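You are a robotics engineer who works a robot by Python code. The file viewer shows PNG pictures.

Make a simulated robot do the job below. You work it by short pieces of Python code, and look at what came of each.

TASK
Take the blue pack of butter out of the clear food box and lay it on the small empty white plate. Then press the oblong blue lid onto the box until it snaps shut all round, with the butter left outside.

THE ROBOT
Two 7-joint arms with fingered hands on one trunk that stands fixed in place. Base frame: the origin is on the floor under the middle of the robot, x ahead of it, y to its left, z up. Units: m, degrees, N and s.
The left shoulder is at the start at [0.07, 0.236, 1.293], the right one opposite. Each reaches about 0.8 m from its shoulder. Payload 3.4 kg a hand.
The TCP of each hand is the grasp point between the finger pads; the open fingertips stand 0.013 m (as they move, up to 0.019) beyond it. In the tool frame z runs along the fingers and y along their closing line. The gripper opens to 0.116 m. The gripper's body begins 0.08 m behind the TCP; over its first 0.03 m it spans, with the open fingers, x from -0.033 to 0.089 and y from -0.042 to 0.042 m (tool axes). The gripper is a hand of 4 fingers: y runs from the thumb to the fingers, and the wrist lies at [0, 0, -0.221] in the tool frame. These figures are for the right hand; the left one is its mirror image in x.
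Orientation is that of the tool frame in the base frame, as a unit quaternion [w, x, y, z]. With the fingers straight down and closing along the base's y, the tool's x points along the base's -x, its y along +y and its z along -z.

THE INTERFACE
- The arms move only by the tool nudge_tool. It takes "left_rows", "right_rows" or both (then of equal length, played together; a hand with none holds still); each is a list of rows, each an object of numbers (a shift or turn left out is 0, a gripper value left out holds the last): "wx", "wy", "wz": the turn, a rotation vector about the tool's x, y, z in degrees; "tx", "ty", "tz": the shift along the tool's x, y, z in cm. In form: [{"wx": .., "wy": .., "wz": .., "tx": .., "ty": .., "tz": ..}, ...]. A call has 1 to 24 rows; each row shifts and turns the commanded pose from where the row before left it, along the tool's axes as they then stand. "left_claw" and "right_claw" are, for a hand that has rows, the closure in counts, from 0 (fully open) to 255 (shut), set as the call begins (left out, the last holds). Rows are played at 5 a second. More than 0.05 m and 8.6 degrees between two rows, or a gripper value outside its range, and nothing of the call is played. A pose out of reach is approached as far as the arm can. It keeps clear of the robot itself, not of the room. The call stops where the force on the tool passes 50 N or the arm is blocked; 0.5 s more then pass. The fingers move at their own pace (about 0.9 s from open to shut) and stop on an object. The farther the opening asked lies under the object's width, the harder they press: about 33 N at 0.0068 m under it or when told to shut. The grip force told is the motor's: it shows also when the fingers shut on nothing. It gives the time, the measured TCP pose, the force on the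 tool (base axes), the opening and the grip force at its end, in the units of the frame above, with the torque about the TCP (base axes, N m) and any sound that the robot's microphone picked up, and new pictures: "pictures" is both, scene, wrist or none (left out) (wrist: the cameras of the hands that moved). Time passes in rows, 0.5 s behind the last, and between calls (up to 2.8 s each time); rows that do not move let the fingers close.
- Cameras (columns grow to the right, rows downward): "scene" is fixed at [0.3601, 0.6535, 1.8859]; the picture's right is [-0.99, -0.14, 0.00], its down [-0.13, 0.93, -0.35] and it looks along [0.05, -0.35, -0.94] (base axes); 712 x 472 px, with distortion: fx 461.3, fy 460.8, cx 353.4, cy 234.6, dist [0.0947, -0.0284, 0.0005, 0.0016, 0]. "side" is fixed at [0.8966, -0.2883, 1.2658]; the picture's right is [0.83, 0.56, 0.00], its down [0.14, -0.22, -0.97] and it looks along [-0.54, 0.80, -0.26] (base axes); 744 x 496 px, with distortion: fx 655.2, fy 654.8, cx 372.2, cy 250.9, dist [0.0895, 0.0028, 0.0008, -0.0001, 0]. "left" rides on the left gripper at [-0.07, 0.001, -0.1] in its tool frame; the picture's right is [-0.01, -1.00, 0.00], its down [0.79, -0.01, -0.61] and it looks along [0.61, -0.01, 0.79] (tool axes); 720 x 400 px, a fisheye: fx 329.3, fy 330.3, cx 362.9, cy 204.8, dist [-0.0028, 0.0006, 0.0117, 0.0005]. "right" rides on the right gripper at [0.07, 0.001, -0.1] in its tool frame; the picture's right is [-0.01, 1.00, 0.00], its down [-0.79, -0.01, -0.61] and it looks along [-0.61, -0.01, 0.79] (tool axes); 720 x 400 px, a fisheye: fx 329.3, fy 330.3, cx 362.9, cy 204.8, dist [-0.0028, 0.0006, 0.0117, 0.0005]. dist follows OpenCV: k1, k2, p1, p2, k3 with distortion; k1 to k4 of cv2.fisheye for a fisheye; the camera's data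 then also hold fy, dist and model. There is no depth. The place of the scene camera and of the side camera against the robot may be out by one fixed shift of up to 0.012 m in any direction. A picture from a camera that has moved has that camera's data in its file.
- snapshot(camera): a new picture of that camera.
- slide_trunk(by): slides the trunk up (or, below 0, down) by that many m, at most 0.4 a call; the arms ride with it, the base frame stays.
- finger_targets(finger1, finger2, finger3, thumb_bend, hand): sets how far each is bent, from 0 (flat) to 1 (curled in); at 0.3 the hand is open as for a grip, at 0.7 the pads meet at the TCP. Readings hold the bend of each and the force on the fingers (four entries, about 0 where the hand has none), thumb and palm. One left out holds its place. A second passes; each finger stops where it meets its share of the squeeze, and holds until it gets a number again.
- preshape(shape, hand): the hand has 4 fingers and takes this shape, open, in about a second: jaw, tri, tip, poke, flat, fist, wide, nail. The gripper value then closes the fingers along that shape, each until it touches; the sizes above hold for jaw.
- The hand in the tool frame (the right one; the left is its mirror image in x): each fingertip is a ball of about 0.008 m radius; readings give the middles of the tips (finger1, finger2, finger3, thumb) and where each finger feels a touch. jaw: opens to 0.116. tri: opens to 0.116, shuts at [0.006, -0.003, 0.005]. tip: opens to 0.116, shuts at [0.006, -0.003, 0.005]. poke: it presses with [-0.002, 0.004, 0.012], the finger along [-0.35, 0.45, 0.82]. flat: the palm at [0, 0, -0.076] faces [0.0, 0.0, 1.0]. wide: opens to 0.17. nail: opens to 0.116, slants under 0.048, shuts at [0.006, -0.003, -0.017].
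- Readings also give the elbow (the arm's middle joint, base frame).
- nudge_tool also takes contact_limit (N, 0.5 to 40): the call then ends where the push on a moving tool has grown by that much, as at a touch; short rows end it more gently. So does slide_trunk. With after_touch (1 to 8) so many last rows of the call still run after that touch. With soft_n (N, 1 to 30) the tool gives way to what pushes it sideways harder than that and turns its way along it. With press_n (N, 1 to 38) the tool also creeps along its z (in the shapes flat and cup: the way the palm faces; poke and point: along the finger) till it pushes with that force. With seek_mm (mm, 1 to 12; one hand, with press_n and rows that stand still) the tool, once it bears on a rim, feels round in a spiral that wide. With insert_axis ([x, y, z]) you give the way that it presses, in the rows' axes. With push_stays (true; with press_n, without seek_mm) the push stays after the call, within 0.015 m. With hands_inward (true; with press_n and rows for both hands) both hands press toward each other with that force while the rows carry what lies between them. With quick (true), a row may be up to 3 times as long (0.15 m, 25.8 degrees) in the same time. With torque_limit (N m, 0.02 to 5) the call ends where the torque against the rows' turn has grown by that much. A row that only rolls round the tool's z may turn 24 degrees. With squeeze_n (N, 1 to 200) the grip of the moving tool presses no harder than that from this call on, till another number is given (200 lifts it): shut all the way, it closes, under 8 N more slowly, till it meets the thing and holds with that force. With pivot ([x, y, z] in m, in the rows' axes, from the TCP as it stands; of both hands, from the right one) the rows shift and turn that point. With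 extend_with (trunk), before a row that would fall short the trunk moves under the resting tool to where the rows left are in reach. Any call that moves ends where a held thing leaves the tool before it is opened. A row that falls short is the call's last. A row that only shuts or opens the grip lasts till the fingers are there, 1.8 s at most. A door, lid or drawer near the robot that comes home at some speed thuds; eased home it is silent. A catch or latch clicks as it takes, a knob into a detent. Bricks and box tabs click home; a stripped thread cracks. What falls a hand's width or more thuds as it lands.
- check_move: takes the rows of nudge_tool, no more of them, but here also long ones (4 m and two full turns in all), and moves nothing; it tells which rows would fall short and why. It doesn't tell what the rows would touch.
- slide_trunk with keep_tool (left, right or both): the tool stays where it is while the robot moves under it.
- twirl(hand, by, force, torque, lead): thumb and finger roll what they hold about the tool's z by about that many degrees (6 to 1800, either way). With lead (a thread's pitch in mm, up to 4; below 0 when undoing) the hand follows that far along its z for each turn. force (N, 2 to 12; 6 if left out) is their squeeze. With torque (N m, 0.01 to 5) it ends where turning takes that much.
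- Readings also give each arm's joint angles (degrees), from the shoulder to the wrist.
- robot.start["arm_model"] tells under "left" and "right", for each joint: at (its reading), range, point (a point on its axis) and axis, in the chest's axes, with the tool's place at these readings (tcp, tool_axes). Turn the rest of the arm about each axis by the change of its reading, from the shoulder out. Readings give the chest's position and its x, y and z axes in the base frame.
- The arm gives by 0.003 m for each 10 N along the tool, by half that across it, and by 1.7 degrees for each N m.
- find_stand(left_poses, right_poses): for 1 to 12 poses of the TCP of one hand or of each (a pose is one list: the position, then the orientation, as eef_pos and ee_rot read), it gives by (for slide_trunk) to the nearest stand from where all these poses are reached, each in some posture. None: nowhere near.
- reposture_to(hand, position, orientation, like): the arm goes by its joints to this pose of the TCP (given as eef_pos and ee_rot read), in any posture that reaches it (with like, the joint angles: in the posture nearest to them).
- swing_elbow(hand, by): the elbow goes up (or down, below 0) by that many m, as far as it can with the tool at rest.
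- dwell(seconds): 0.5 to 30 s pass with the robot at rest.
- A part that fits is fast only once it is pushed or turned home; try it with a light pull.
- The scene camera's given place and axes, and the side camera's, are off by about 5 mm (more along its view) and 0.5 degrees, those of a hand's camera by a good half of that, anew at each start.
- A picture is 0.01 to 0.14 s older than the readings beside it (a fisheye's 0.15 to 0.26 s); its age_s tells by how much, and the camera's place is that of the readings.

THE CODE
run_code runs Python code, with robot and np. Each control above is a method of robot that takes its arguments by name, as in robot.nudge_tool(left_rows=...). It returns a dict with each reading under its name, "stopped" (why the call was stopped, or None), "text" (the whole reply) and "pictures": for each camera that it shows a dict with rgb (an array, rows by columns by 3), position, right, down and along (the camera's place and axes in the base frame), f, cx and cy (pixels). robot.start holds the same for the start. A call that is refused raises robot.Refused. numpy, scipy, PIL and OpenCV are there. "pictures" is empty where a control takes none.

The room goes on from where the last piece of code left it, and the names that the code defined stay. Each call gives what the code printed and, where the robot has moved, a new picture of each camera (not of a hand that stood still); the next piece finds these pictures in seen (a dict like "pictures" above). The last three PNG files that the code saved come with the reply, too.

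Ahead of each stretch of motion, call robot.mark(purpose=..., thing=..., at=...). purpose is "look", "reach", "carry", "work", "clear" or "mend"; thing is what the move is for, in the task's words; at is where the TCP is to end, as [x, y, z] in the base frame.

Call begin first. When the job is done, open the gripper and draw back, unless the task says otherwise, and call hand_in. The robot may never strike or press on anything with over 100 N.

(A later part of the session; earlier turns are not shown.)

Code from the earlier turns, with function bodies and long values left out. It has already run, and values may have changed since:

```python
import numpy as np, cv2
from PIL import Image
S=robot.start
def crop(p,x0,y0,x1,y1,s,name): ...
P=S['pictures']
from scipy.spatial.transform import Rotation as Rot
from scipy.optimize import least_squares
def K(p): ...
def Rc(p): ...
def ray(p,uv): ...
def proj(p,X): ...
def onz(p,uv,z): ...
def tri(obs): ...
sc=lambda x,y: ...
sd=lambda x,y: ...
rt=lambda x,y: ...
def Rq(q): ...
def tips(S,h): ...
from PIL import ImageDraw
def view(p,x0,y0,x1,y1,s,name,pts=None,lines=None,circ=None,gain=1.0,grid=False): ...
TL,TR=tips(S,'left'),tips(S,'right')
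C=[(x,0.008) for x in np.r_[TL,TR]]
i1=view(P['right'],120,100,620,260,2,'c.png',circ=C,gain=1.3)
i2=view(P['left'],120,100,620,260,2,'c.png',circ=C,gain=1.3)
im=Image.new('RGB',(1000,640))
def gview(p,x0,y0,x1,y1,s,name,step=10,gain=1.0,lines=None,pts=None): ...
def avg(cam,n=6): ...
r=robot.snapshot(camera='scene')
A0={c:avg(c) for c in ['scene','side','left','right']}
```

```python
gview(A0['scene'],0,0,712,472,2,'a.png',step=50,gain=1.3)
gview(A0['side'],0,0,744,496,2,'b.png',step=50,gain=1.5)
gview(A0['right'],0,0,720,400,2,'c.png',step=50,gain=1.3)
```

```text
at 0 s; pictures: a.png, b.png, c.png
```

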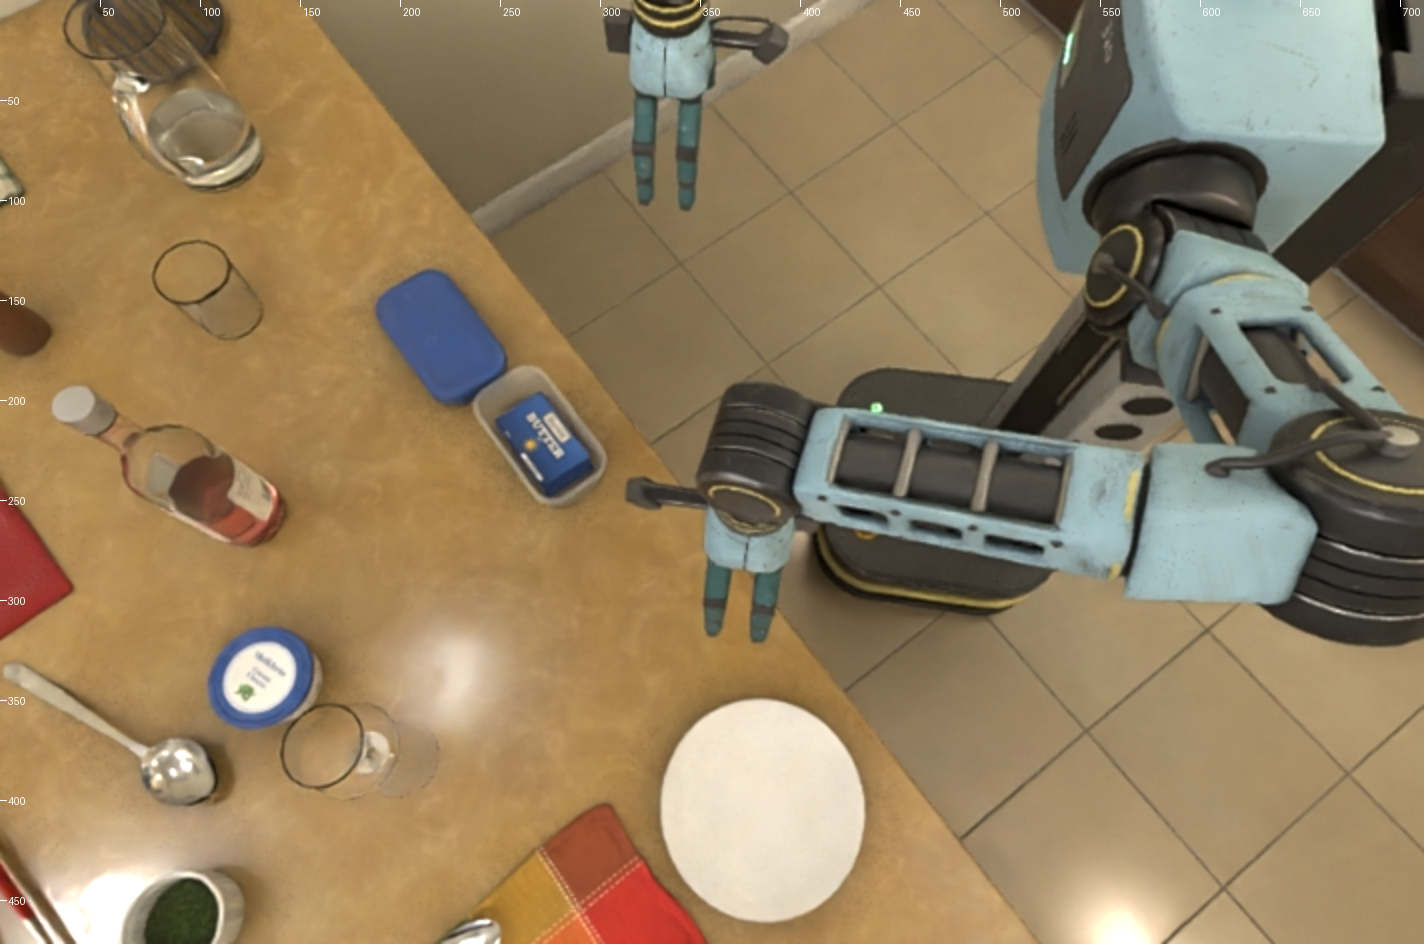

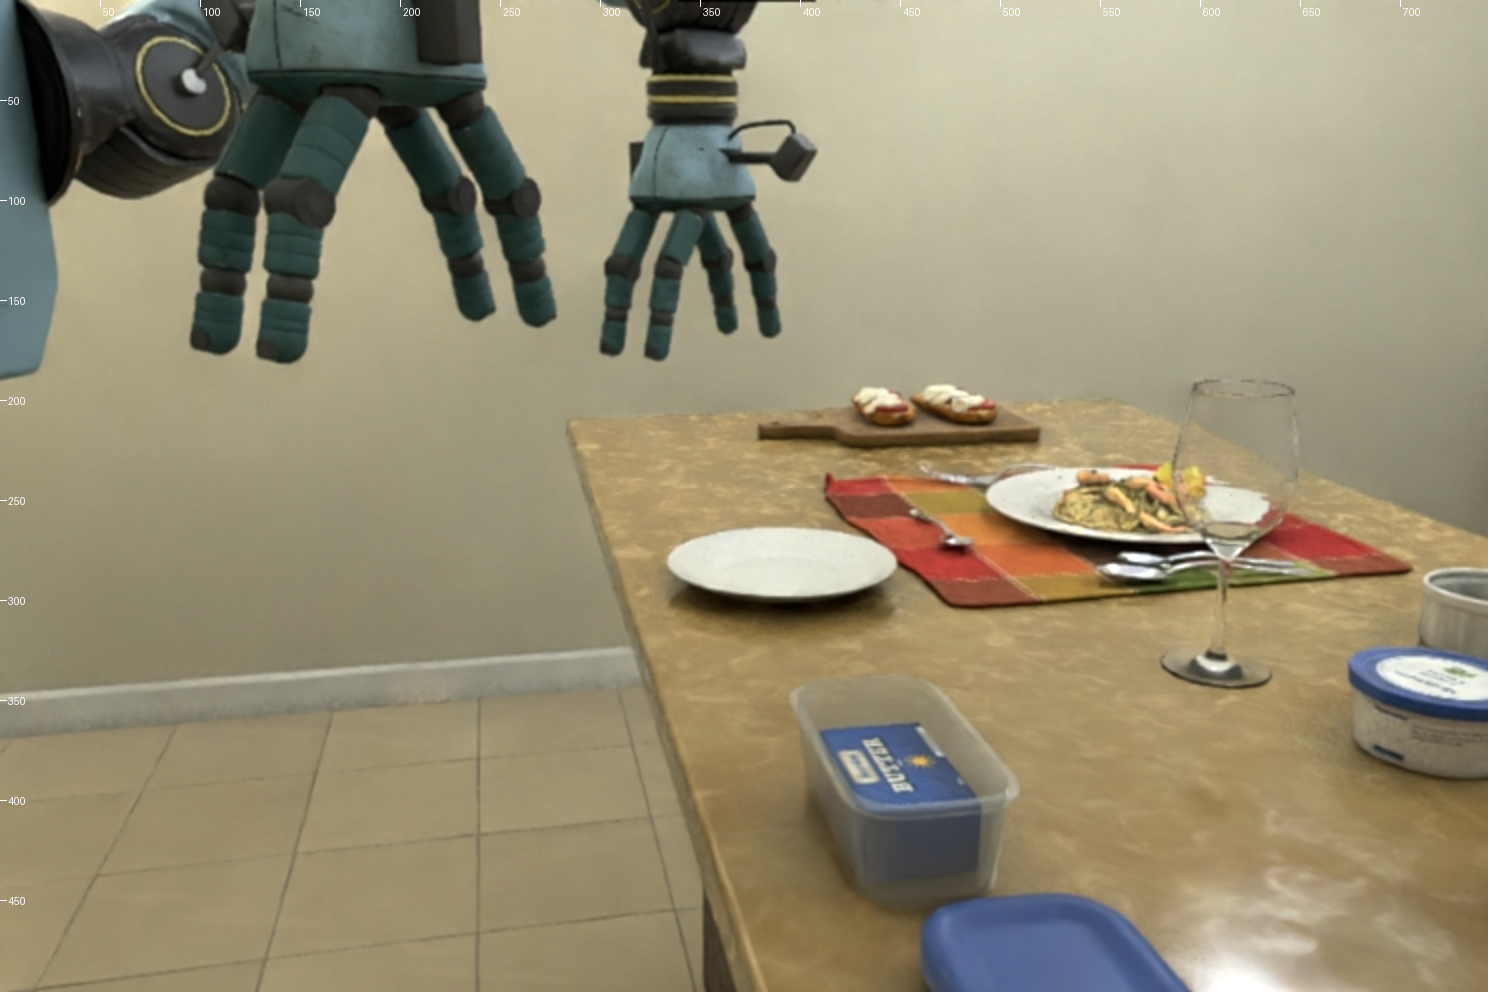

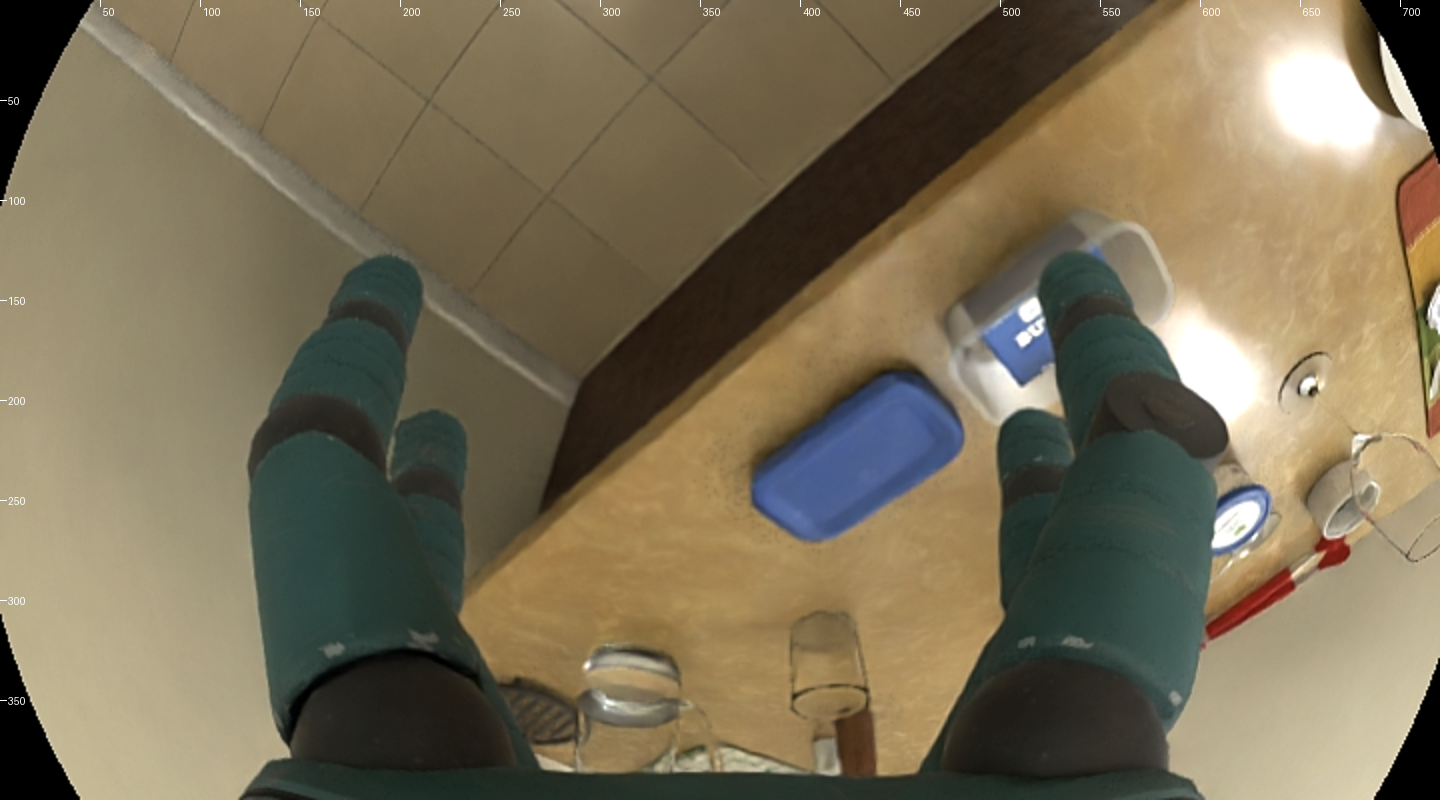

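```python
def cp(x0,y0,s): return lambda L:(np.array(L,float)+.5)/s-.5+[x0,y0]
def adj(p,d):
    q=dict(p); R=Rot.from_rotvec(d[3:]).as_matrix()
    q['position']=p['position']+d[:3]
    for k in ['right','down','along']: q[k]=R@p[k]
    return q
def sdf(xy,cx,cy,yaw,L,W,r):
    c,s=np.cos(yaw),np.sin(yaw); d=xy[...,:2]-[cx,cy]
    u=np.abs(d@[c,s])-(L/2-r); v=np.abs(d@[-s,c])-(W/2-r)
    return np.hypot(np.maximum(u,0),np.maximum(v,0))+np.minimum(np.maximum(u,v),0)-r
def rr(cx,cy,yaw,L,W,r,z):
    pts=[]
    for k,(a,b) in enumerate([(1,1),(-1,1),(-1,-1),(1,-1)]):
        for t in np.linspace(k*np.pi/2,(k+1)*np.pi/2,8): pts.append([a*(L/2-r)+r*np.cos(t),b*(W/2-r)+r*np.sin(t)])
    pts.append(pts[0]); pts=np.array(pts); 
    pts=np.vstack([np.linspace(pts[i],pts[i+1],6,endpoint=False) for i in range(len(pts)-1)]+[pts[:1]])
    c,s=np.cos(yaw),np.sin(yaw)
    return np.c_[pts@np.array([[c,s],[-s,c]])+[cx,cy],np.full(len(pts),z)]
a_sc,a_sd,a_rt=cp(225,172,11),cp(385,328,7),cp(460,95,7); f2=cp(0,0,2)
but_obs=[('scene',1,1,a_sc((248,424))),('scene',2,1,a_sc((497,260))),('scene',3,1,a_sc((768,622))),('scene',4,1,a_sc((520,778))),
('side',3,1,a_sd((168,262))),('side',4,1,a_sd((524,231))),('side',1,1,a_sd((740,508))),('side',1,0,a_sd((727,752))),('side',2,0,a_sd((330,800))),
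('right',1,1,a_rt((358,693))),('right',2,1,a_rt((215,508))),('right',3,1,a_rt((612,192))),('right',2,0,a_rt((145,398))),('right',3,0,a_rt((522,108)))]
CS={1:(-1,-1),2:(-1,1),3:(1,1),4:(1,-1)}
def bcorner(b,i,top):
    a,bb=CS[i]; c,s=np.cos(b[2]),np.sin(b[2])
    return np.array([b[0]+a*b[3]/2*c-bb*b[4]/2*s,b[1]+a*b[3]/2*s+bb*b[4]/2*c,b[5] if top else b[6]])
box_obs={'scene':a_sc([(425,118),(500,137),(560,205),(680,368),(830,562),(863,630),(835,718),(700,815),(560,880),(480,862),(400,772),(250,565),(150,420),(123,340),(160,265),(250,200),(360,135)]),
'side':a_sd([(68,140),(130,92),(300,74),(440,63),(540,82),(650,182),(830,378),(875,455),(600,535),(450,545)]),
'right':a_rt([(740,111),(800,140),(860,255),(889,350),(860,440),(100,620),(125,685),(240,805)])}
lid_top={'scene':cp(180,126,11)([(385,90),(470,113),(300,670),(180,505),(100,390),(82,310),(130,225),(250,150)]),
'right':cp(368,175,8)([(60,590),(150,685),(250,760),(320,772),(400,750),(600,620),(850,455),(913,350)]),
'side':cp(450,436,7)([(290,90),(530,73),(650,88),(770,150),(900,285),(1010,412),(140,125)])}
lid_bot={'scene':cp(180,126,11)([(560,215),(680,375),(785,510),(812,600),(570,843),(500,850)]),
'right':cp(368,175,8)([(80,465),(220,365),(450,190),(600,95),(680,85),(750,105)])}
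plate_obs={'scene':cp(310,330,6)([(425,113),(600,180),(710,330),(736,460),(680,650),(560,757),(440,787),(280,738),(160,610),(121,440),(160,283),(270,160)]),
'side':cp(320,240,6)([(83,243),(150,183),(420,141),(650,165),(773,245),(680,315),(430,352),(180,316)]),
'left':cp(100,0,4)([(380,95),(530,143),(660,275),(711,460),(670,635),(560,725),(450,743),(190,620),(110,480),(95,370),(130,228),(240,128)])}
edge_obs={'scene':f2([(331,40),(470,212),(651,444),(845,690),(960,838),(1040,942)])}
floor_obs={'scene':f2([(681,264),(792,192),(895,123),(880,288),(987,213),(768,361),(1087,731),(1209,631),(1349,773),(1224,888)]),
'right':f2([(428,101),(550,196),(651,77),(320,17)]),'side':f2([(296,852),(478,834),(100,875),(318,771),(478,757),(264,958),(478,933),(652,815),(673,909)])}
for c in floor_obs: print(c,onz(A0[c],floor_obs[c],0)[:,:2])
tip_obs={'side':(np.r_[TL,TR],cp(80,100,4)([(1219,252),(1133,245),(905,286),(996,296),(632,205),(754,217),(246,282),(113,265)])),
'scene':(np.r_[TL[:2],TR[:2]],np.r_[cp(335,275,8)([(173,310),(358,333)]),cp(300,60,8)([(343,322),(177,303)])])}
```

```text
scene [[ 0.589  -0.5593]
 [ 0.3501 -0.7963]
 [ 0.1179 -1.0318]
 [ 0.1175 -0.556 ]
 [-0.1187 -0.7939]
 [ 0.355  -0.3319]
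 [-0.344   0.3858]
 [-0.5818  0.1552]
 [-0.8122  0.3876]
 [-0.5745  0.6225]]
right [[ 0.5925 -0.5352]
 [ 0.8293 -0.2928]
 [ 0.5891 -0.065 ]
 [ 0.3636 -0.764 ]]
side [[-1.0265  1.0906]
 [-0.7906  1.3177]
 [-1.2551  0.858 ]
 [-1.2604  1.3264]
 [-1.0265  1.5532]
 [-0.7965  0.8524]
 [-0.5563  1.0843]
 [-0.5578  1.5568]
 [-0.3268  1.3176]]
at 0 s; pictures: none, as the robot has not moved
```

```python
cams=['scene','side','left','right']
x0=dict(cam=np.zeros(24),shift=np.zeros(3),but=np.array([.597,.295,np.radians(131),.095,.06,.945,.905]),box=np.array([.597,.29,np.radians(131),.15,.09,.02,.96]),
 lid=np.array([.71,.15,np.radians(130),.155,.095,.025,.92,.90]),plate=np.array([.35,.64,.92,.1]),floor=np.array([.355,-.33,np.radians(45),.331]))
keys=list(x0); 
def unpack(x):
    o={};i=0
    for k in keys: n=len(x0[k]); o[k]=x[i:i+n]; i+=n
    return o
def getcams(o):
    out={}
    for i,c in enumerate(cams):
        d=o['cam'][6*i:6*i+6].copy()
        if i<2: d[:3]+=o['shift']
        out[c]=adj(A0[c],d)
    return out
def contour_res(p,uvs,curve):
    pc=proj(p,curve); a=pc[:-1];b=pc[1:]; out=[]
    for uv in np.atleast_2d(uvs):
        ab=b-a; t=np.clip(((uv-a)*ab).sum(1)/np.maximum((ab*ab).sum(1),1e-12),0,1); q=a+ab*t[:,None]
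        d=np.linalg.norm(uv-q,axis=1); i=d.argmin(); out.append(d[i]*np.sign(ab[i,0]*(uv-q[i])[1]-ab[i,1]*(uv-q[i])[0]))
    return np.array(out)
def circ3(x,y,z,r):
    t=np.linspace(0,2*np.pi,120); return np.c_[x+r*np.cos(t),y+r*np.sin(t),np.full(120,z)]
def res(x,parts=False):
    o=unpack(x); Cc=getcams(o); R={}
    sig=np.r_[[.004]*3,[.007]*3,[.004]*3,[.007]*3,[.002]*3,[.004]*3,[.002]*3,[.004]*3]
    R['prior']=np.r_[o['cam']/sig,o['shift']/.006]
    R['but']=np.concatenate([proj(Cc[c],bcorner(o['but'],i,t))[0]-uv for c,i,t,uv in but_obs])/0.8
    R['sun']=np.concatenate(tri([(Cc['scene'],a_sc((441,554))),(Cc['side'],a_sd((524,369)))])[1])*0
    R['box']=np.concatenate([contour_res(Cc[c],u,rr(*o['box'])) for c,u in box_obs.items()])/0.8
    l=o['lid']
    R['lidt']=np.concatenate([contour_res(Cc[c],u,rr(*l[:6],l[6])) for c,u in lid_top.items()])/1.0
    R['lidb']=np.concatenate([contour_res(Cc[c],u,rr(*l[:6],l[7])) for c,u in lid_bot.items()])/1.0
    R['plate']=np.concatenate([contour_res(Cc[c],u,circ3(*o['plate'])) for c,u in plate_obs.items()])/0.7
    f=o['floor']; e=np.array([[np.cos(f[2]),np.sin(f[2])],[-np.sin(f[2]),np.cos(f[2])]]); fr=[]
    for c,u in floor_obs.items():
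        g=onz(A0[c],u,0)[:,:2]; n=np.round((g-[.355,-.33])@np.array([[.7071,.7071],[-.7071,.7071]]).T/.331)
        X=np.c_[f[:2]+n@e*f[3],np.zeros(len(n))]; fr.append((proj(Cc[c],X)-u).ravel())
    R['floor']=np.concatenate(fr)/0.7
    R['tips']=np.concatenate([(proj(Cc[c],X)-u).ravel() for c,(X,u) in tip_obs.items()])/1.2
    return R if parts else np.concatenate(list(R.values()))
sol=least_squares(res,np.concatenate([x0[k] for k in keys]),x_scale=0.01,loss='soft_l1')
O=unpack(sol.x); C0=getcams(O)
cov=np.linalg.inv(sol.jac.T@sol.jac); sd_=unpack(np.sqrt(np.diag(cov)))
for k in O: print(k,O[k],'\n  +-',sd_[k])
for k,v in res(sol.x,True).items(): print(k,np.round(v,1))
def butlines(b): return [np.array([bcorner(b,i,t) for i in [1,2,3,4,1]]) for t in (1,0)]
Ls=butlines(O['but'])+[rr(*O['box']),rr(*O['lid'][:7]),rr(*O['lid'][:6],O['lid'][7])]
view(C0['scene'],180,125,315,262,7,'a.png',lines=Ls,gain=1.3)
view(C0['side'],385,328,610,496,5,'b.png',lines=Ls,gain=1.5)
view(C0['right'],368,95,600,280,5,'c.png',lines=Ls,gain=1.2)
```

```text
cam [ 0.0007 -0.0028  0.005   0.0068  0.0004  0.0078 -0.0022  0.0033 -0.0015
  0.0016  0.0018  0.0057  0.0001  0.0002 -0.004  -0.0009 -0.     -0.0002
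  0.0006 -0.0005 -0.0017 -0.0102 -0.0003 -0.0028] 
  +- [0.0032 0.0038 0.0044 0.0027 0.0025 0.0026 0.0035 0.0037 0.0036 0.0016
 0.0019 0.0024 0.0014 0.0014 0.0024 0.0036 0.0035 0.0038 0.0015 0.0016
 0.0017 0.0037 0.0027 0.0033]
shift [-0.0031  0.0005  0.0053] 
  +- [0.0032 0.0035 0.0036]
but [0.5946 0.2962 2.3586 0.0972 0.06   0.9525 0.9129] 
  +- [0.0011 0.0012 0.007  0.001  0.0007 0.0012 0.0014]
box [0.5943 0.2966 2.3576 0.1632 0.0905 0.0261 0.9684] 
  +- [0.0011 0.0011 0.01   0.0012 0.0013 0.0022 0.001 ]
lid [0.7426 0.1756 2.3572 0.1735 0.1007 0.0328 0.9332 0.9203] 
  +- [0.0016 0.0014 0.0137 0.003  0.0016 0.0031 0.0015 0.0024]
plate [0.307  0.6352 0.9293 0.0999] 
  +- [0.0012 0.0014 0.0011 0.0004]
floor [ 0.3586 -0.3145  0.7875  0.3325] 
  +- [0.0037 0.0049 0.0026 0.0008]
prior [ 0.2 -0.7  1.3  1.   0.1  1.1 -0.5  0.8 -0.4  0.2  0.3  0.8  0.1  0.1
 -2.  -0.2 -0.  -0.   0.3 -0.3 -0.8 -2.6 -0.1 -0.7 -0.5  0.1  0.9]
but [-0.4 -0.  -0.3  0.2 -0.3 -0.6 -0.9  1.1  0.1 -0.7 -0.3 -0.4 -0.3  0.
  0.1  0.9  0.1 -0.5  0.1 -0.6 -1.1 -0.8 -0.3 -0.2  0.7  0.6 -0.3  0. ]
sun [ 0. -0.  0.  0.]
box [ 0.   0.3  0.2 -0.3 -0.2  0.  -0.1 -0.5 -0.6  0.   0.6  0.5 -0.   0.1
 -0.1  0.2 -0.1 -0.6 -0.  -0.   0.5 -0.1 -1.1  0.5  0.   0.  -0.3  0.3
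  0.7  0.4 -0.6 -0.2  0.8  0.1 -0.7]
lidt [ 0.3 -0.   0.2  0.3  0.  -0.2 -0.4 -0.3 -0.2 -0.5  0.9  1.1  0.3 -0.4
 -0.3 -0.7  0.5  0.   0.6 -0.4 -0.3  0.  -0.6]
lidb [ 0.4  0.3  0.5 -0.6  0.9  0.5  0.4 -0.4 -0.  -0.2 -0.1  0.1]
plate [ 0.8 -0.2 -0.4 -0.1 -0.2 -0.1  0.3 -0.4  0.2 -0.4 -0.7 -0.3 -0.3 -0.5
  0.   0.5 -0.1 -0.6  0.9  0.2  0.2 -0.2  0.1 -0.5  2.3  1.3 -0.8 -0.8
  0.2  0.4  1.9 -0.4]
floor [ 0.5 -0.2 -0.4  0.3  0.9  0.5 -0.  -0.4  0.   0.4  0.   2.5  0.1 -0.1
 -0.6 -1.   0.   0.3  0.6 -0.5  0.9  0.4 -1.6 -0.3  0.3  1.2 -0.8 -0.6
 -0.6  0.5  0.6 -0.6 -2.  -0.1 -0.6  0.9  1.   0.2  1.6 -0.2 -0.1 -1.2
 -0.6  0.6  1.1 -0.3]
tips [ 0.1  0.4  0.1  0.1 -0.1  0.6  0.1  0.6  0.1 -0.1  0.2 -0.3  0.   0.2
  0.1  0.1  0.2 -0.2  0.2 -0.   0.1 -0.2  0.3 -0.2]
at 0 s; pictures: a.png, b.png, c.png
```

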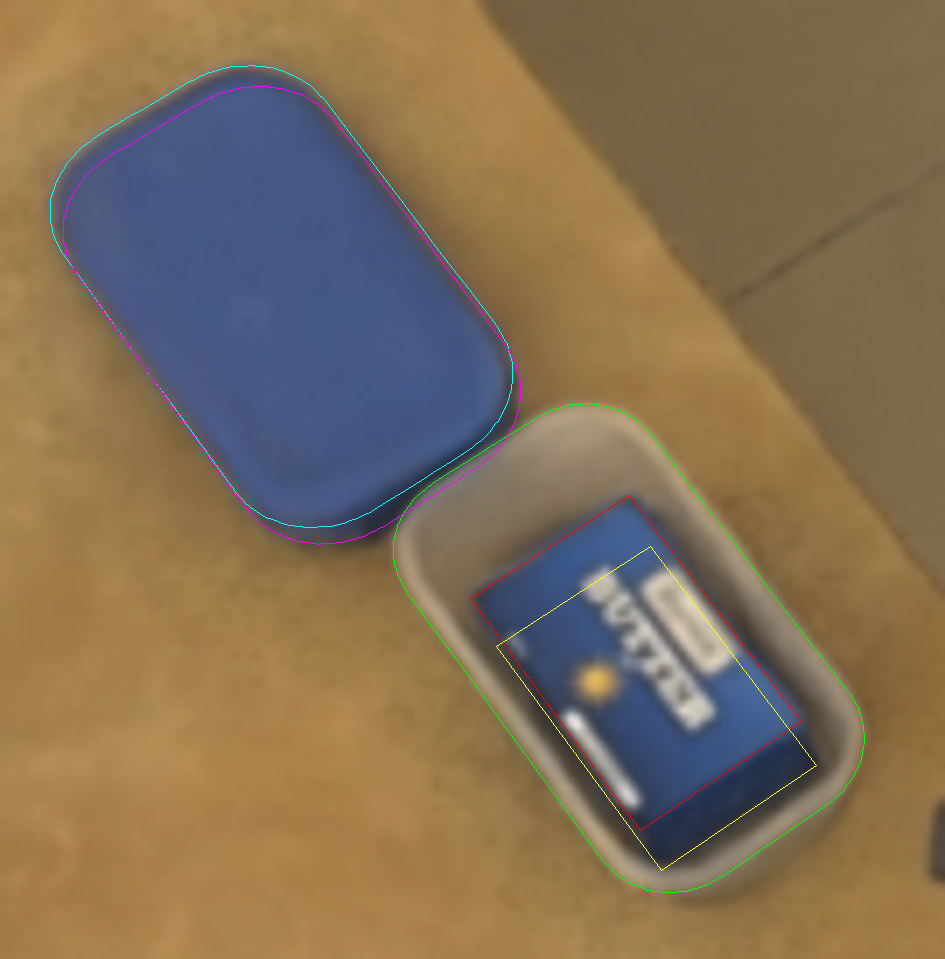

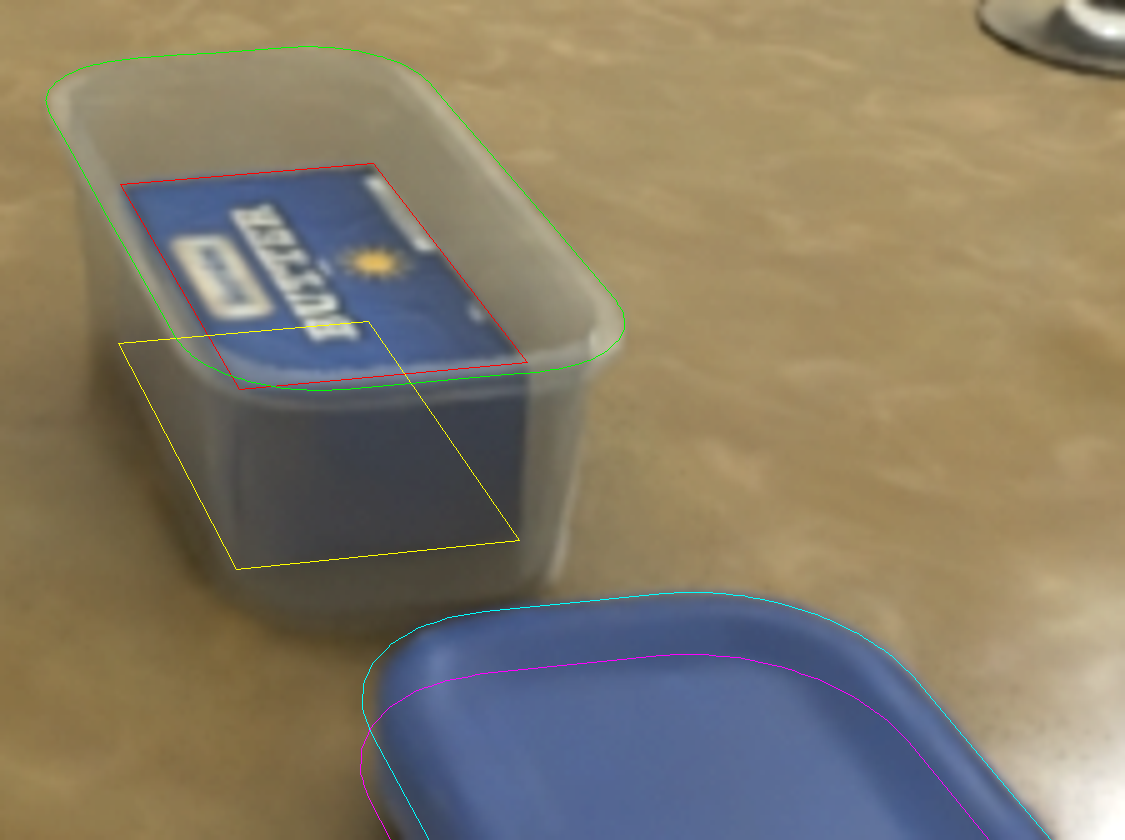

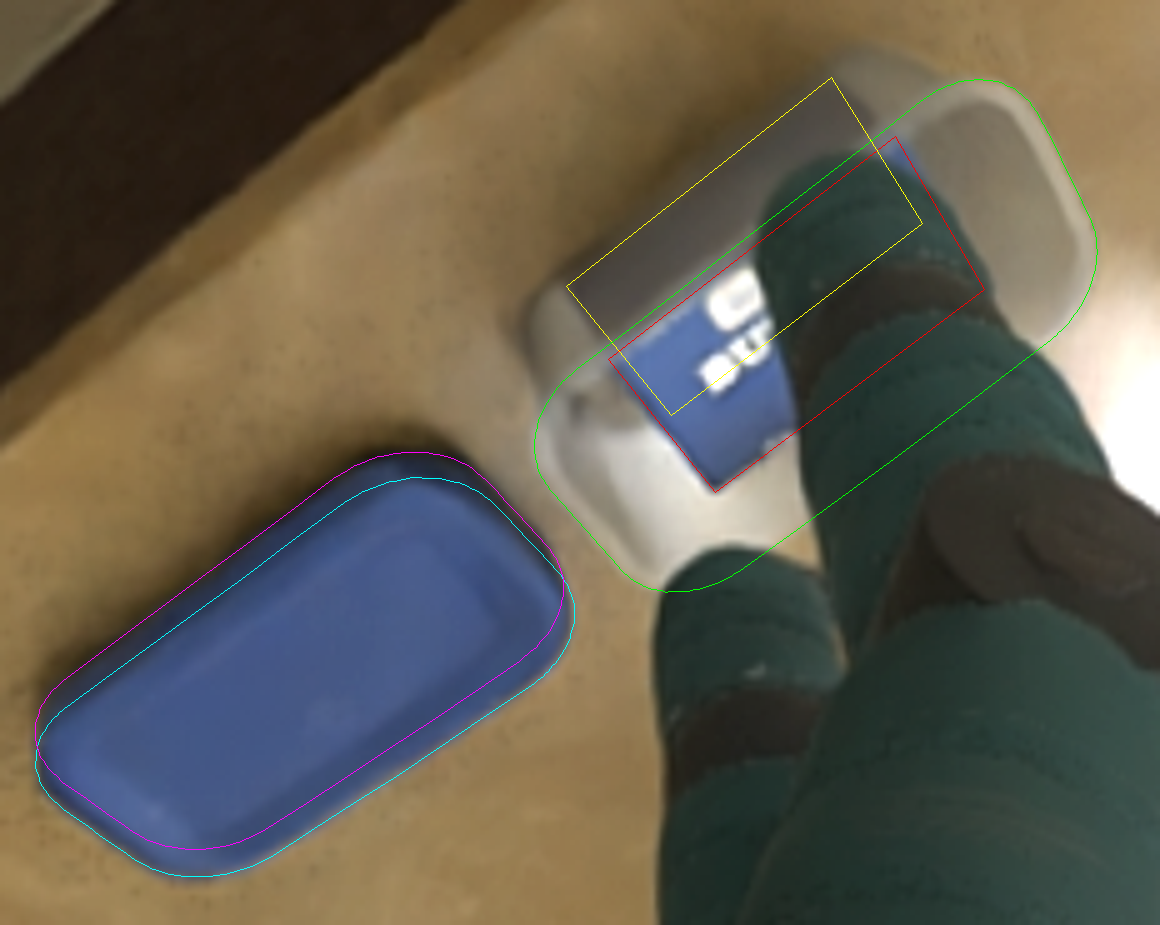

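```python
def onx(p,uv,x):
    d=ray(p,uv); o=p['position']; return o+d*((x-o[0])/d[:,0])[:,None]
tc=np.array(S['right_eef_pos'])
print(onx(C0['side'],f2([(537,322),(531,268),(518,197),(462,105),(282,360),(290,290),(295,200),(352,98)]),tc[0]+.019)-tc)
print('edge',onz(C0['scene'],edge_obs['scene'],.91)[:,:2].sum(1))
print('wine',onz(C0['side'],f2([(1216,668)]),.912),'tumbler',onz(C0['scene'],f2([(232,310)]),.912))
def Rtool(yaw,tilt=0):
    # yaw: direction of tool y in base; tilt: about tool y, fingers lean toward camera side (left hand)
    a=np.radians(yaw); y=np.array([np.cos(a),np.sin(a),0]); z=np.array([0,0,-1.]); x=np.cross(y,z)
    return np.c_[x,y,z]@Rot.from_euler('y',-tilt,degrees=True).as_matrix()
def quat(R): q=Rot.from_matrix(R).as_quat(); return [q[3],q[0],q[1],q[2]]
def rows_from(p0,R0,poses):
    rows=[];p,R=np.array(p0),R0
    for q,Q in poses:
        t=R.T@(np.array(q)-p)*100; w=Rot.from_matrix(R.T@Q).as_rotvec(degrees=True)
        rows.append(dict(tx=float(t[0]),ty=float(t[1]),tz=float(t[2]),wx=float(w[0]),wy=float(w[1]),wz=float(w[2]))); p,R=np.array(q),Q
    return rows
from scipy.special import comb
def bez(ctrl,R0,R1,n,rot=(0,1),ease=True):
    ctrl=np.array(ctrl,float); m=len(ctrl)-1; t=np.linspace(0,1,400)
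    B=sum(comb(m,i)*(t**i*(1-t)**(m-i))[:,None]*ctrl[i] for i in range(m+1))
    s=np.r_[0,np.cumsum(np.linalg.norm(np.diff(B,axis=0),axis=1))]; s/=s[-1]
    w=Rot.from_matrix(R0.T@R1).as_rotvec(); out=[]
    for k in range(1,n+1):
        u=k/n; e=0.75*(3*u*u-2*u**3)+0.25*u if ease else u
        p=np.array([np.interp(e,s,B[:,j]) for j in range(3)])
        v=np.clip((u-rot[0])/(rot[1]-rot[0]),0,1); v=0.6*(3*v*v-2*v**3)+0.4*v
        out.append((p,R0@Rot.from_rotvec(w*v).as_matrix()))
    return out
def pose(r,h='left'): return np.array(r[h+'_eef_pos']),Rq(r[h+'_ee_rot'])
def show(r,h='left'):
    p,R=pose(r,h)
    print('stopped',r['stopped'],'t',r['time'])
    print('pos',p,'yaw',np.degrees(np.arctan2(R[1,1],R[0,1])).round(2),'z',R[:,2])
    for k in ['ft_force','ft_torque','finger_gap','grasp_force','bend','finger forces','fingertips','joint angles','elbow']: print(k,r.get(h+'_'+k))
    print({k:v for k,v in r.items() if not k.startswith(('left_','right_')) and k not in('text','pictures','stopped','time','chest axes')})
p0,R0=pose(S); Rb=Rtool(135.1); pb=np.array([.5946,.2962,0.941])
print(Rtool(90),Rtool(45,45))
path=bez([p0,[.50,.355,1.14],pb+[0,0,.15],pb+[0,0,.06]],R0,Rb,13,rot=(0,.85))
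rows1=rows_from(p0,R0,path)
print(robot.check_move(left_rows=rows1+rows_from(*path[-1],[(pb,Rb)]))['text'])
for th in [30,35,40,45,50]:
  for s in [0,-.015,-.03]:
    R=Rtool(45,th); pin=np.array([.7426,.1756,.92])+s*np.array([.7071,-.7071,0]); t=pin-R@[.019,0,.007]
    w=t-R[:,2]*.221
    print(th,s,t,np.hypot(*(w[:2]-[.0705,.236])).round(3),w[2].round(3),robot.find_stand(left_poses=[list(t)+quat(R)])['text'][:100])
```

```text
[[ 0.019   0.0651 -0.0114]
 [ 0.019   0.0628  0.0123]
 [ 0.019   0.057   0.0423]
 [ 0.019   0.0279  0.0784]
 [ 0.019  -0.0672 -0.0118]
 [ 0.019  -0.061   0.0125]
 [ 0.019  -0.0552  0.0436]
 [ 0.019  -0.0263  0.0789]]
edge [0.7528 0.7469 0.7482 0.7463 0.747  0.7483]
wine [0.6735 0.6354 0.912 ] tumbler [0.9978 0.1724 0.912 ]
[[-1.  0.  0.]
 [ 0.  1.  0.]
 [ 0.  0. -1.]] [[-0.5     0.7071  0.5   ]
 [ 0.5     0.7071 -0.5   ]
 [-0.7071  0.     -0.7071]]
every row is in reach
left fingertips at the last pose, as now bent (base frame): [[0.561, 0.356, 0.938], [0.534, 0.329, 0.938], [0.628, 0.236, 0.938], [0.655, 0.263, 0.938]]
30 0 [0.7518 0.1664 0.9356] 0.603 1.127 by: None
30 -0.015 [0.7412 0.177  0.9356] 0.593 1.127 by: None
30 -0.03 [0.7305 0.1877 0.9356] 0.583 1.127 by: None
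35 0 [0.7508 0.1674 0.9366] 0.591 1.118 by: None
35 -0.015 [0.7402 0.178  0.9366] 0.581 1.118 by: None
35 -0.03 [0.7296 0.1886 0.9366] 0.571 1.118 by: None
40 0 [0.7497 0.1685 0.9376] 0.58 1.107 by: None
40 -0.015 [0.7391 0.1791 0.9376] 0.57 1.107 by: None
40 -0.03 [0.7285 0.1897 0.9376] 0.56 1.107 by: None
45 0 [0.7486 0.1696 0.9384] 0.569 1.095 by: None
45 -0.015 [0.738  0.1802 0.9384] 0.56 1.095 by: None
45 -0.03 [0.7274 0.1908 0.9384] 0.55 1.095 by: -0.2
50 0 [0.7474 0.1708 0.9391] 0.56 1.081 by: None
50 -0.015 [0.7368 0.1814 0.9391] 0.55 1.081 by: None
50 -0.03 [0.7262 0.192  0.9391] 0.541 1.081 by: -0.2
at 0 s; pictures: scene, side
```

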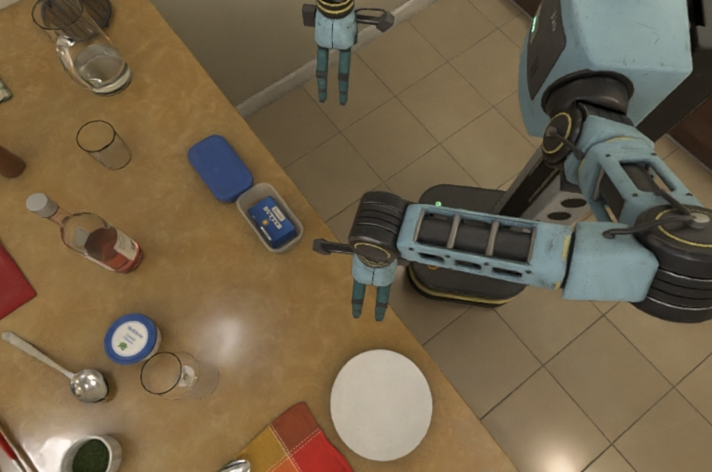

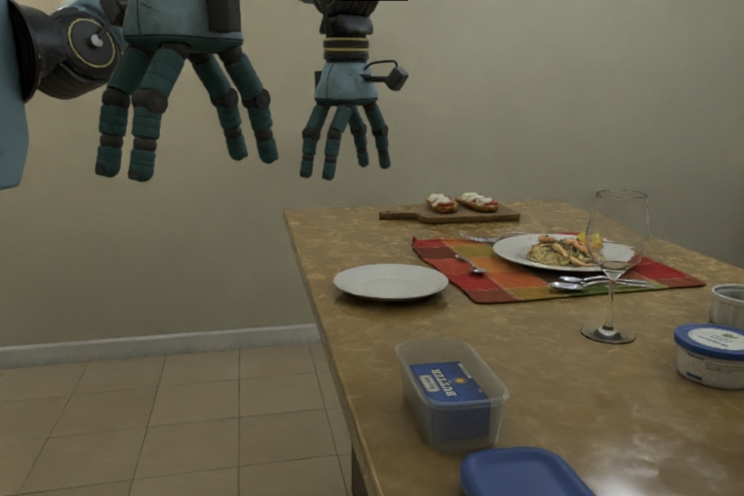

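```python
for th in [25,30,35,40,45,50]:
  for s in [0,-.015,-.03]:
    R=Rtool(45,th); pin=np.array([.7426,.1756,.92+.19])+s*np.array([.7071,-.7071,0]); t=pin-R@[.019,0,.007]
    w=t-R[:,2]*.221
    rows=rows_from(p0,R0,[(np.array([.55,.35,1.15]),Rtool(70,th/2)),(t,R)])
    print(th,s,np.linalg.norm(w-[.0705,.236,1.293]).round(3),robot.check_move(left_rows=rows)['text'][:260].split('\nleft fingertips')[0])
```

```text
25 0 0.617 left hand would fall short: row 2 (row 2: the arm is stretched; short by 0.055 m and 6.0 degrees; no clear posture reaches the last pose from here; it does with the tool turned by [-1.0, -29.0, 9.0] degrees about the base axes; with extend_with the robot looks
25 -0.015 0.606 left hand would fall short: row 2 (row 2: the arm is stretched; short by 0.04 m and 4.0 degrees; no clear posture reaches the last pose from here; it does with the tool turned by [-1.0, -29.0, 9.0] degrees about the base axes; with extend_with the robot looks 
25 -0.03 0.596 left hand would fall short: row 2 (row 2: the arm is stretched; short by 0.024 m and 3.0 degrees; no clear posture reaches the last pose from here; it does with the tool turned by [19.0, -19.0, 13.0] degrees about the base axes; with extend_with the robot look
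30 0 0.604 left hand would fall short: row 2 (row 2: the arm is stretched; short by 0.035 m and 4.0 degrees; no clear posture reaches the last pose from here; it does with the tool turned by [-2.0, -28.0, 11.0] degrees about the base axes; with extend_with the robot look
30 -0.015 0.593 left hand would fall short: row 2 (row 2: the arm is stretched; short by 0.02 m and 2.0 degrees; no clear posture reaches the last pose from here; it does with the tool turned by [18.0, -18.0, 15.0] degrees about the base axes; with extend_with the robot looks
30 -0.03 0.583 left hand would fall short: row 2 (row 2: the arm is stretched; short by 0.005 m and 1.0 degrees; no clear posture reaches the last pose from here; it does with the tool turned by [-1.0, -14.0, 5.0] degrees about the base axes; with extend_with the robot looks
35 0 0.591 left hand would fall short: row 2 (row 2: the arm is stretched; short by 0.017 m and 2.0 degrees; no clear posture reaches the last pose from here; it does with the tool turned by [17.0, -17.0, 17.0] degrees about the base axes; with extend_with the robot look
35 -0.015 0.581 every row is in reach
35 -0.03 0.571 every row is in reach
40 0 0.58 every row is in reach
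40 -0.015 0.57 every row is in reach
40 -0.03 0.56 every row is in reach
45 0 0.569 every row is in reach
45 -0.015 0.56 every row is in reach
45 -0.03 0.55 every row is in reach
50 0 0.56 every row is in reach
50 -0.015 0.551 every row is in reach
50 -0.03 0.542 every row is in reach
at 0 s; pictures: scene, side
```

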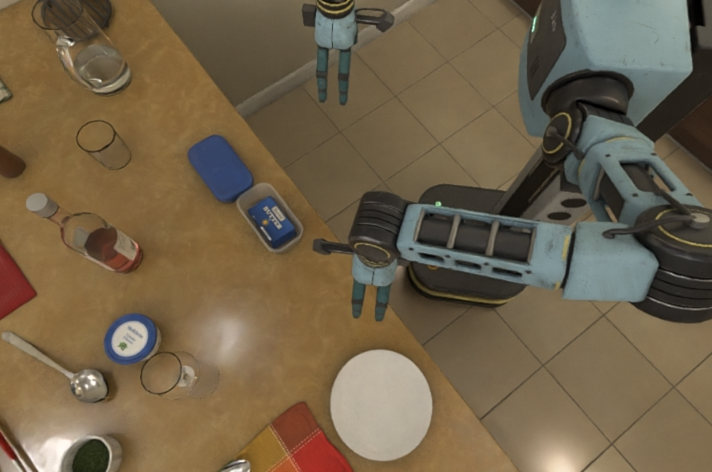

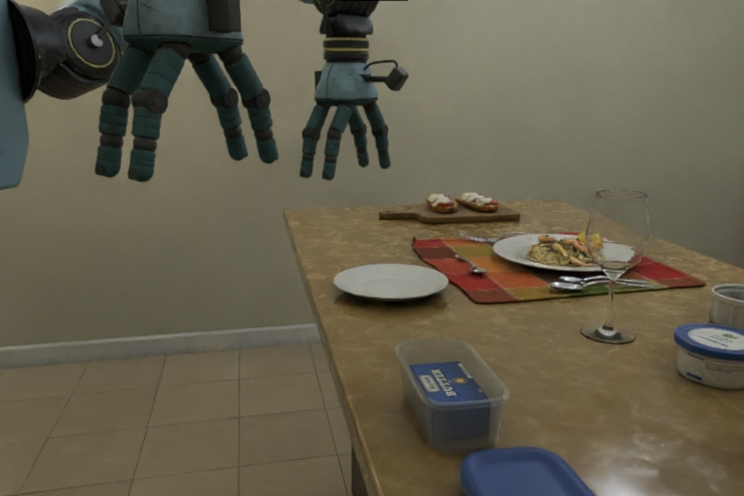

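```python
robot.mark(purpose='reach',thing='blue pack of butter',at=[float(v) for v in pb])
r=robot.nudge_tool(left_rows=rows1,left_claw=13)
show(r); print(r['text'])
```

```text
stopped None t 5.3
pos [0.5954 0.2963 1.0033] yaw 135.03 z [ 0.0008 -0.0018 -1.    ]
ft_force [-1.1, 0.5, 0.1]
ft_torque [-0.01, 0.0, 0.03]
finger_gap 0.1101
grasp_force 0.0
bend [0.32, 0.32, 0.32, 0.32]
finger forces [0.0, 0.0, 0.0, 0.0, 0.0, 0.1]
fingertips [[-0.0194, 0.0634, 0.0048], [0.0192, 0.063, 0.0053], [0.0194, -0.0639, 0.0054], [-0.0192, -0.0634, 0.0046]]
joint angles [74.6, 37.4, -75.9, 60.4, -102.9, 87.6, -23.3]
elbow [0.2979, 0.381, 1.2427]
{"left joints allow a turn about the tool's z of": [140.0, -200.0], 'trunk travel left (down, up)': [-0.8, 0.14], 'chest position': [0.0037, 0.0019, 1.2993]}
time: 5.3
left_eef_pos: [0.5954, 0.2963, 1.0033]
left_ee_rot: [0.0, -0.383, 0.924, -0.001]
left_ft_force: [-1.1, 0.5, 0.1]
left_ft_torque: [-0.01, 0.0, 0.03]
left_finger_gap: 0.1101
left_grasp_force: 0.0
left_shape: jaw
left_bend: [0.32, 0.32, 0.32, 0.32]
left_finger forces: [0.0, 0.0, 0.0, 0.0, 0.0, 0.1]
left_fingertips: [[-0.0194, 0.0634, 0.0048], [0.0192, 0.063, 0.0053], [0.0194, -0.0639, 0.0054], [-0.0192, -0.0634, 0.0046]]
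left_joint angles: [74.6, 37.4, -75.9, 60.4, -102.9, 87.6, -23.3]
left_elbow: [0.2979, 0.381, 1.2427]
right_eef_pos: [0.4697, 0.081, 1.2084]
right_ee_rot: [-0.001, -0.001, 1.0, -0.001]
right_ft_force: [0.1, -0.2, 0.2]
right_ft_torque: [0.01, 0.01, -0.03]
right_finger_gap: 0.1156
right_grasp_force: 0.1
right_shape: jaw
right_bend: [0.3, 0.3, 0.3, 0.3]
right_finger forces: [0.0, 0.0, 0.0, 0.0, 0.0, 0.1]
right_fingertips: [[0.0187, 0.0662, 0.0051], [-0.0183, 0.0665, 0.0051], [-0.0189, -0.0661, 0.0053], [0.0192, -0.0658, 0.0053]]
right_joint angles: [93.5, -6.9, -67.8, 63.1, 82.9, -111.0, -20.6]
right_elbow: [0.3382, -0.1757, 1.3251]
left joints allow a turn about the tool's z of: [140.0, -200.0]
trunk travel left (down, up): [-0.8, 0.14]
chest position: [0.0037, 0.0019, 1.2993]
chest axes: [[1.0, 0.0, -0.0034], [0.0, 1.0, -0.0013], [0.0034, 0.0013, 1.0]]
at 5 s; pictures: scene, left, side
```

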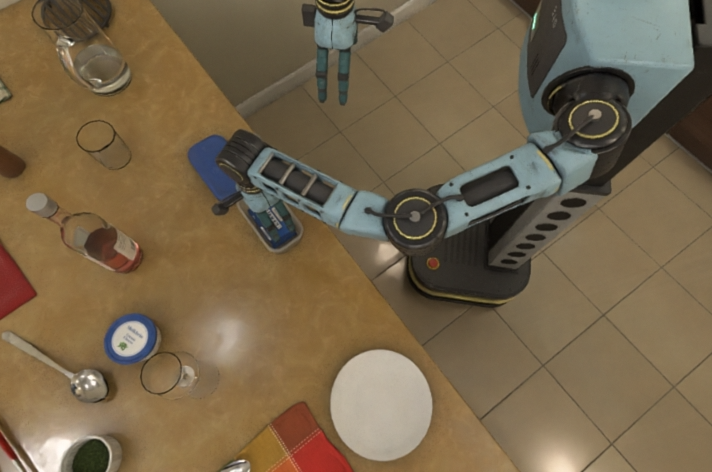

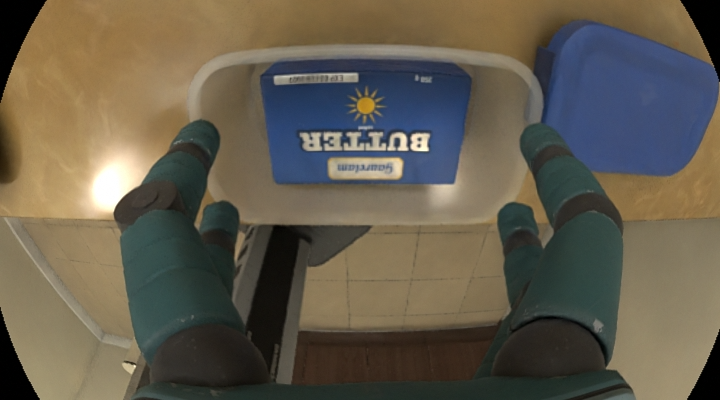

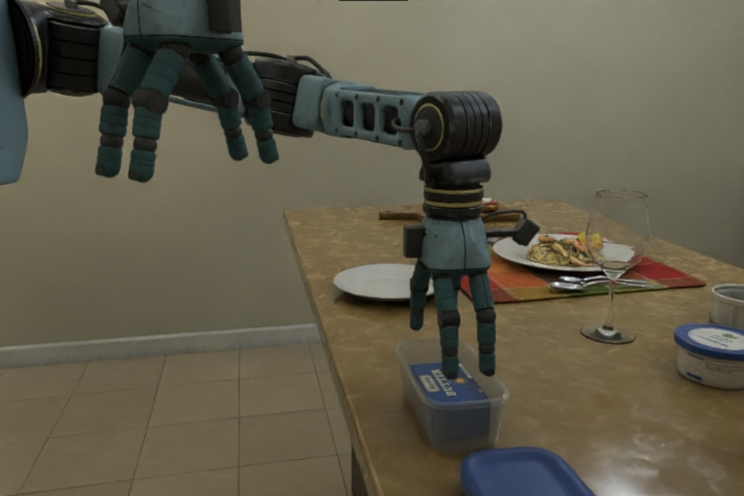

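```python
r1=r
A1={c:avg(c,4) for c in ['scene','side','left']}
def camoff(o,c):
    i=cams.index(c); d=o['cam'][6*i:6*i+6].copy()
    if i<2: d[:3]+=o['shift']
    return d
def fix(p,c,o=None,Rnow=None):
    o=O if o is None else o; d=camoff(o,c)
    if c in('left','right'):
        T=Rc(p).T@Rc(A0[c]); d=np.r_[T@d[:3],T@d[3:]]
    return adj(p,d)
C1={c:fix(A1[c],c) for c in A1}
gview(C1['left'],170,20,570,250,3,'a.png',step=20,lines=Ls,gain=1.2)
gview(C1['left'],510,0,720,200,5,'b.png',step=20,lines=Ls,gain=1.6)
view(C1['side'],385,280,525,462,5,'c.png',lines=Ls,gain=1.6,circ=[(x,.008) for x in tips(r1,'left')])
```

```text
at 5 s; pictures: a.png, b.png, c.png
```

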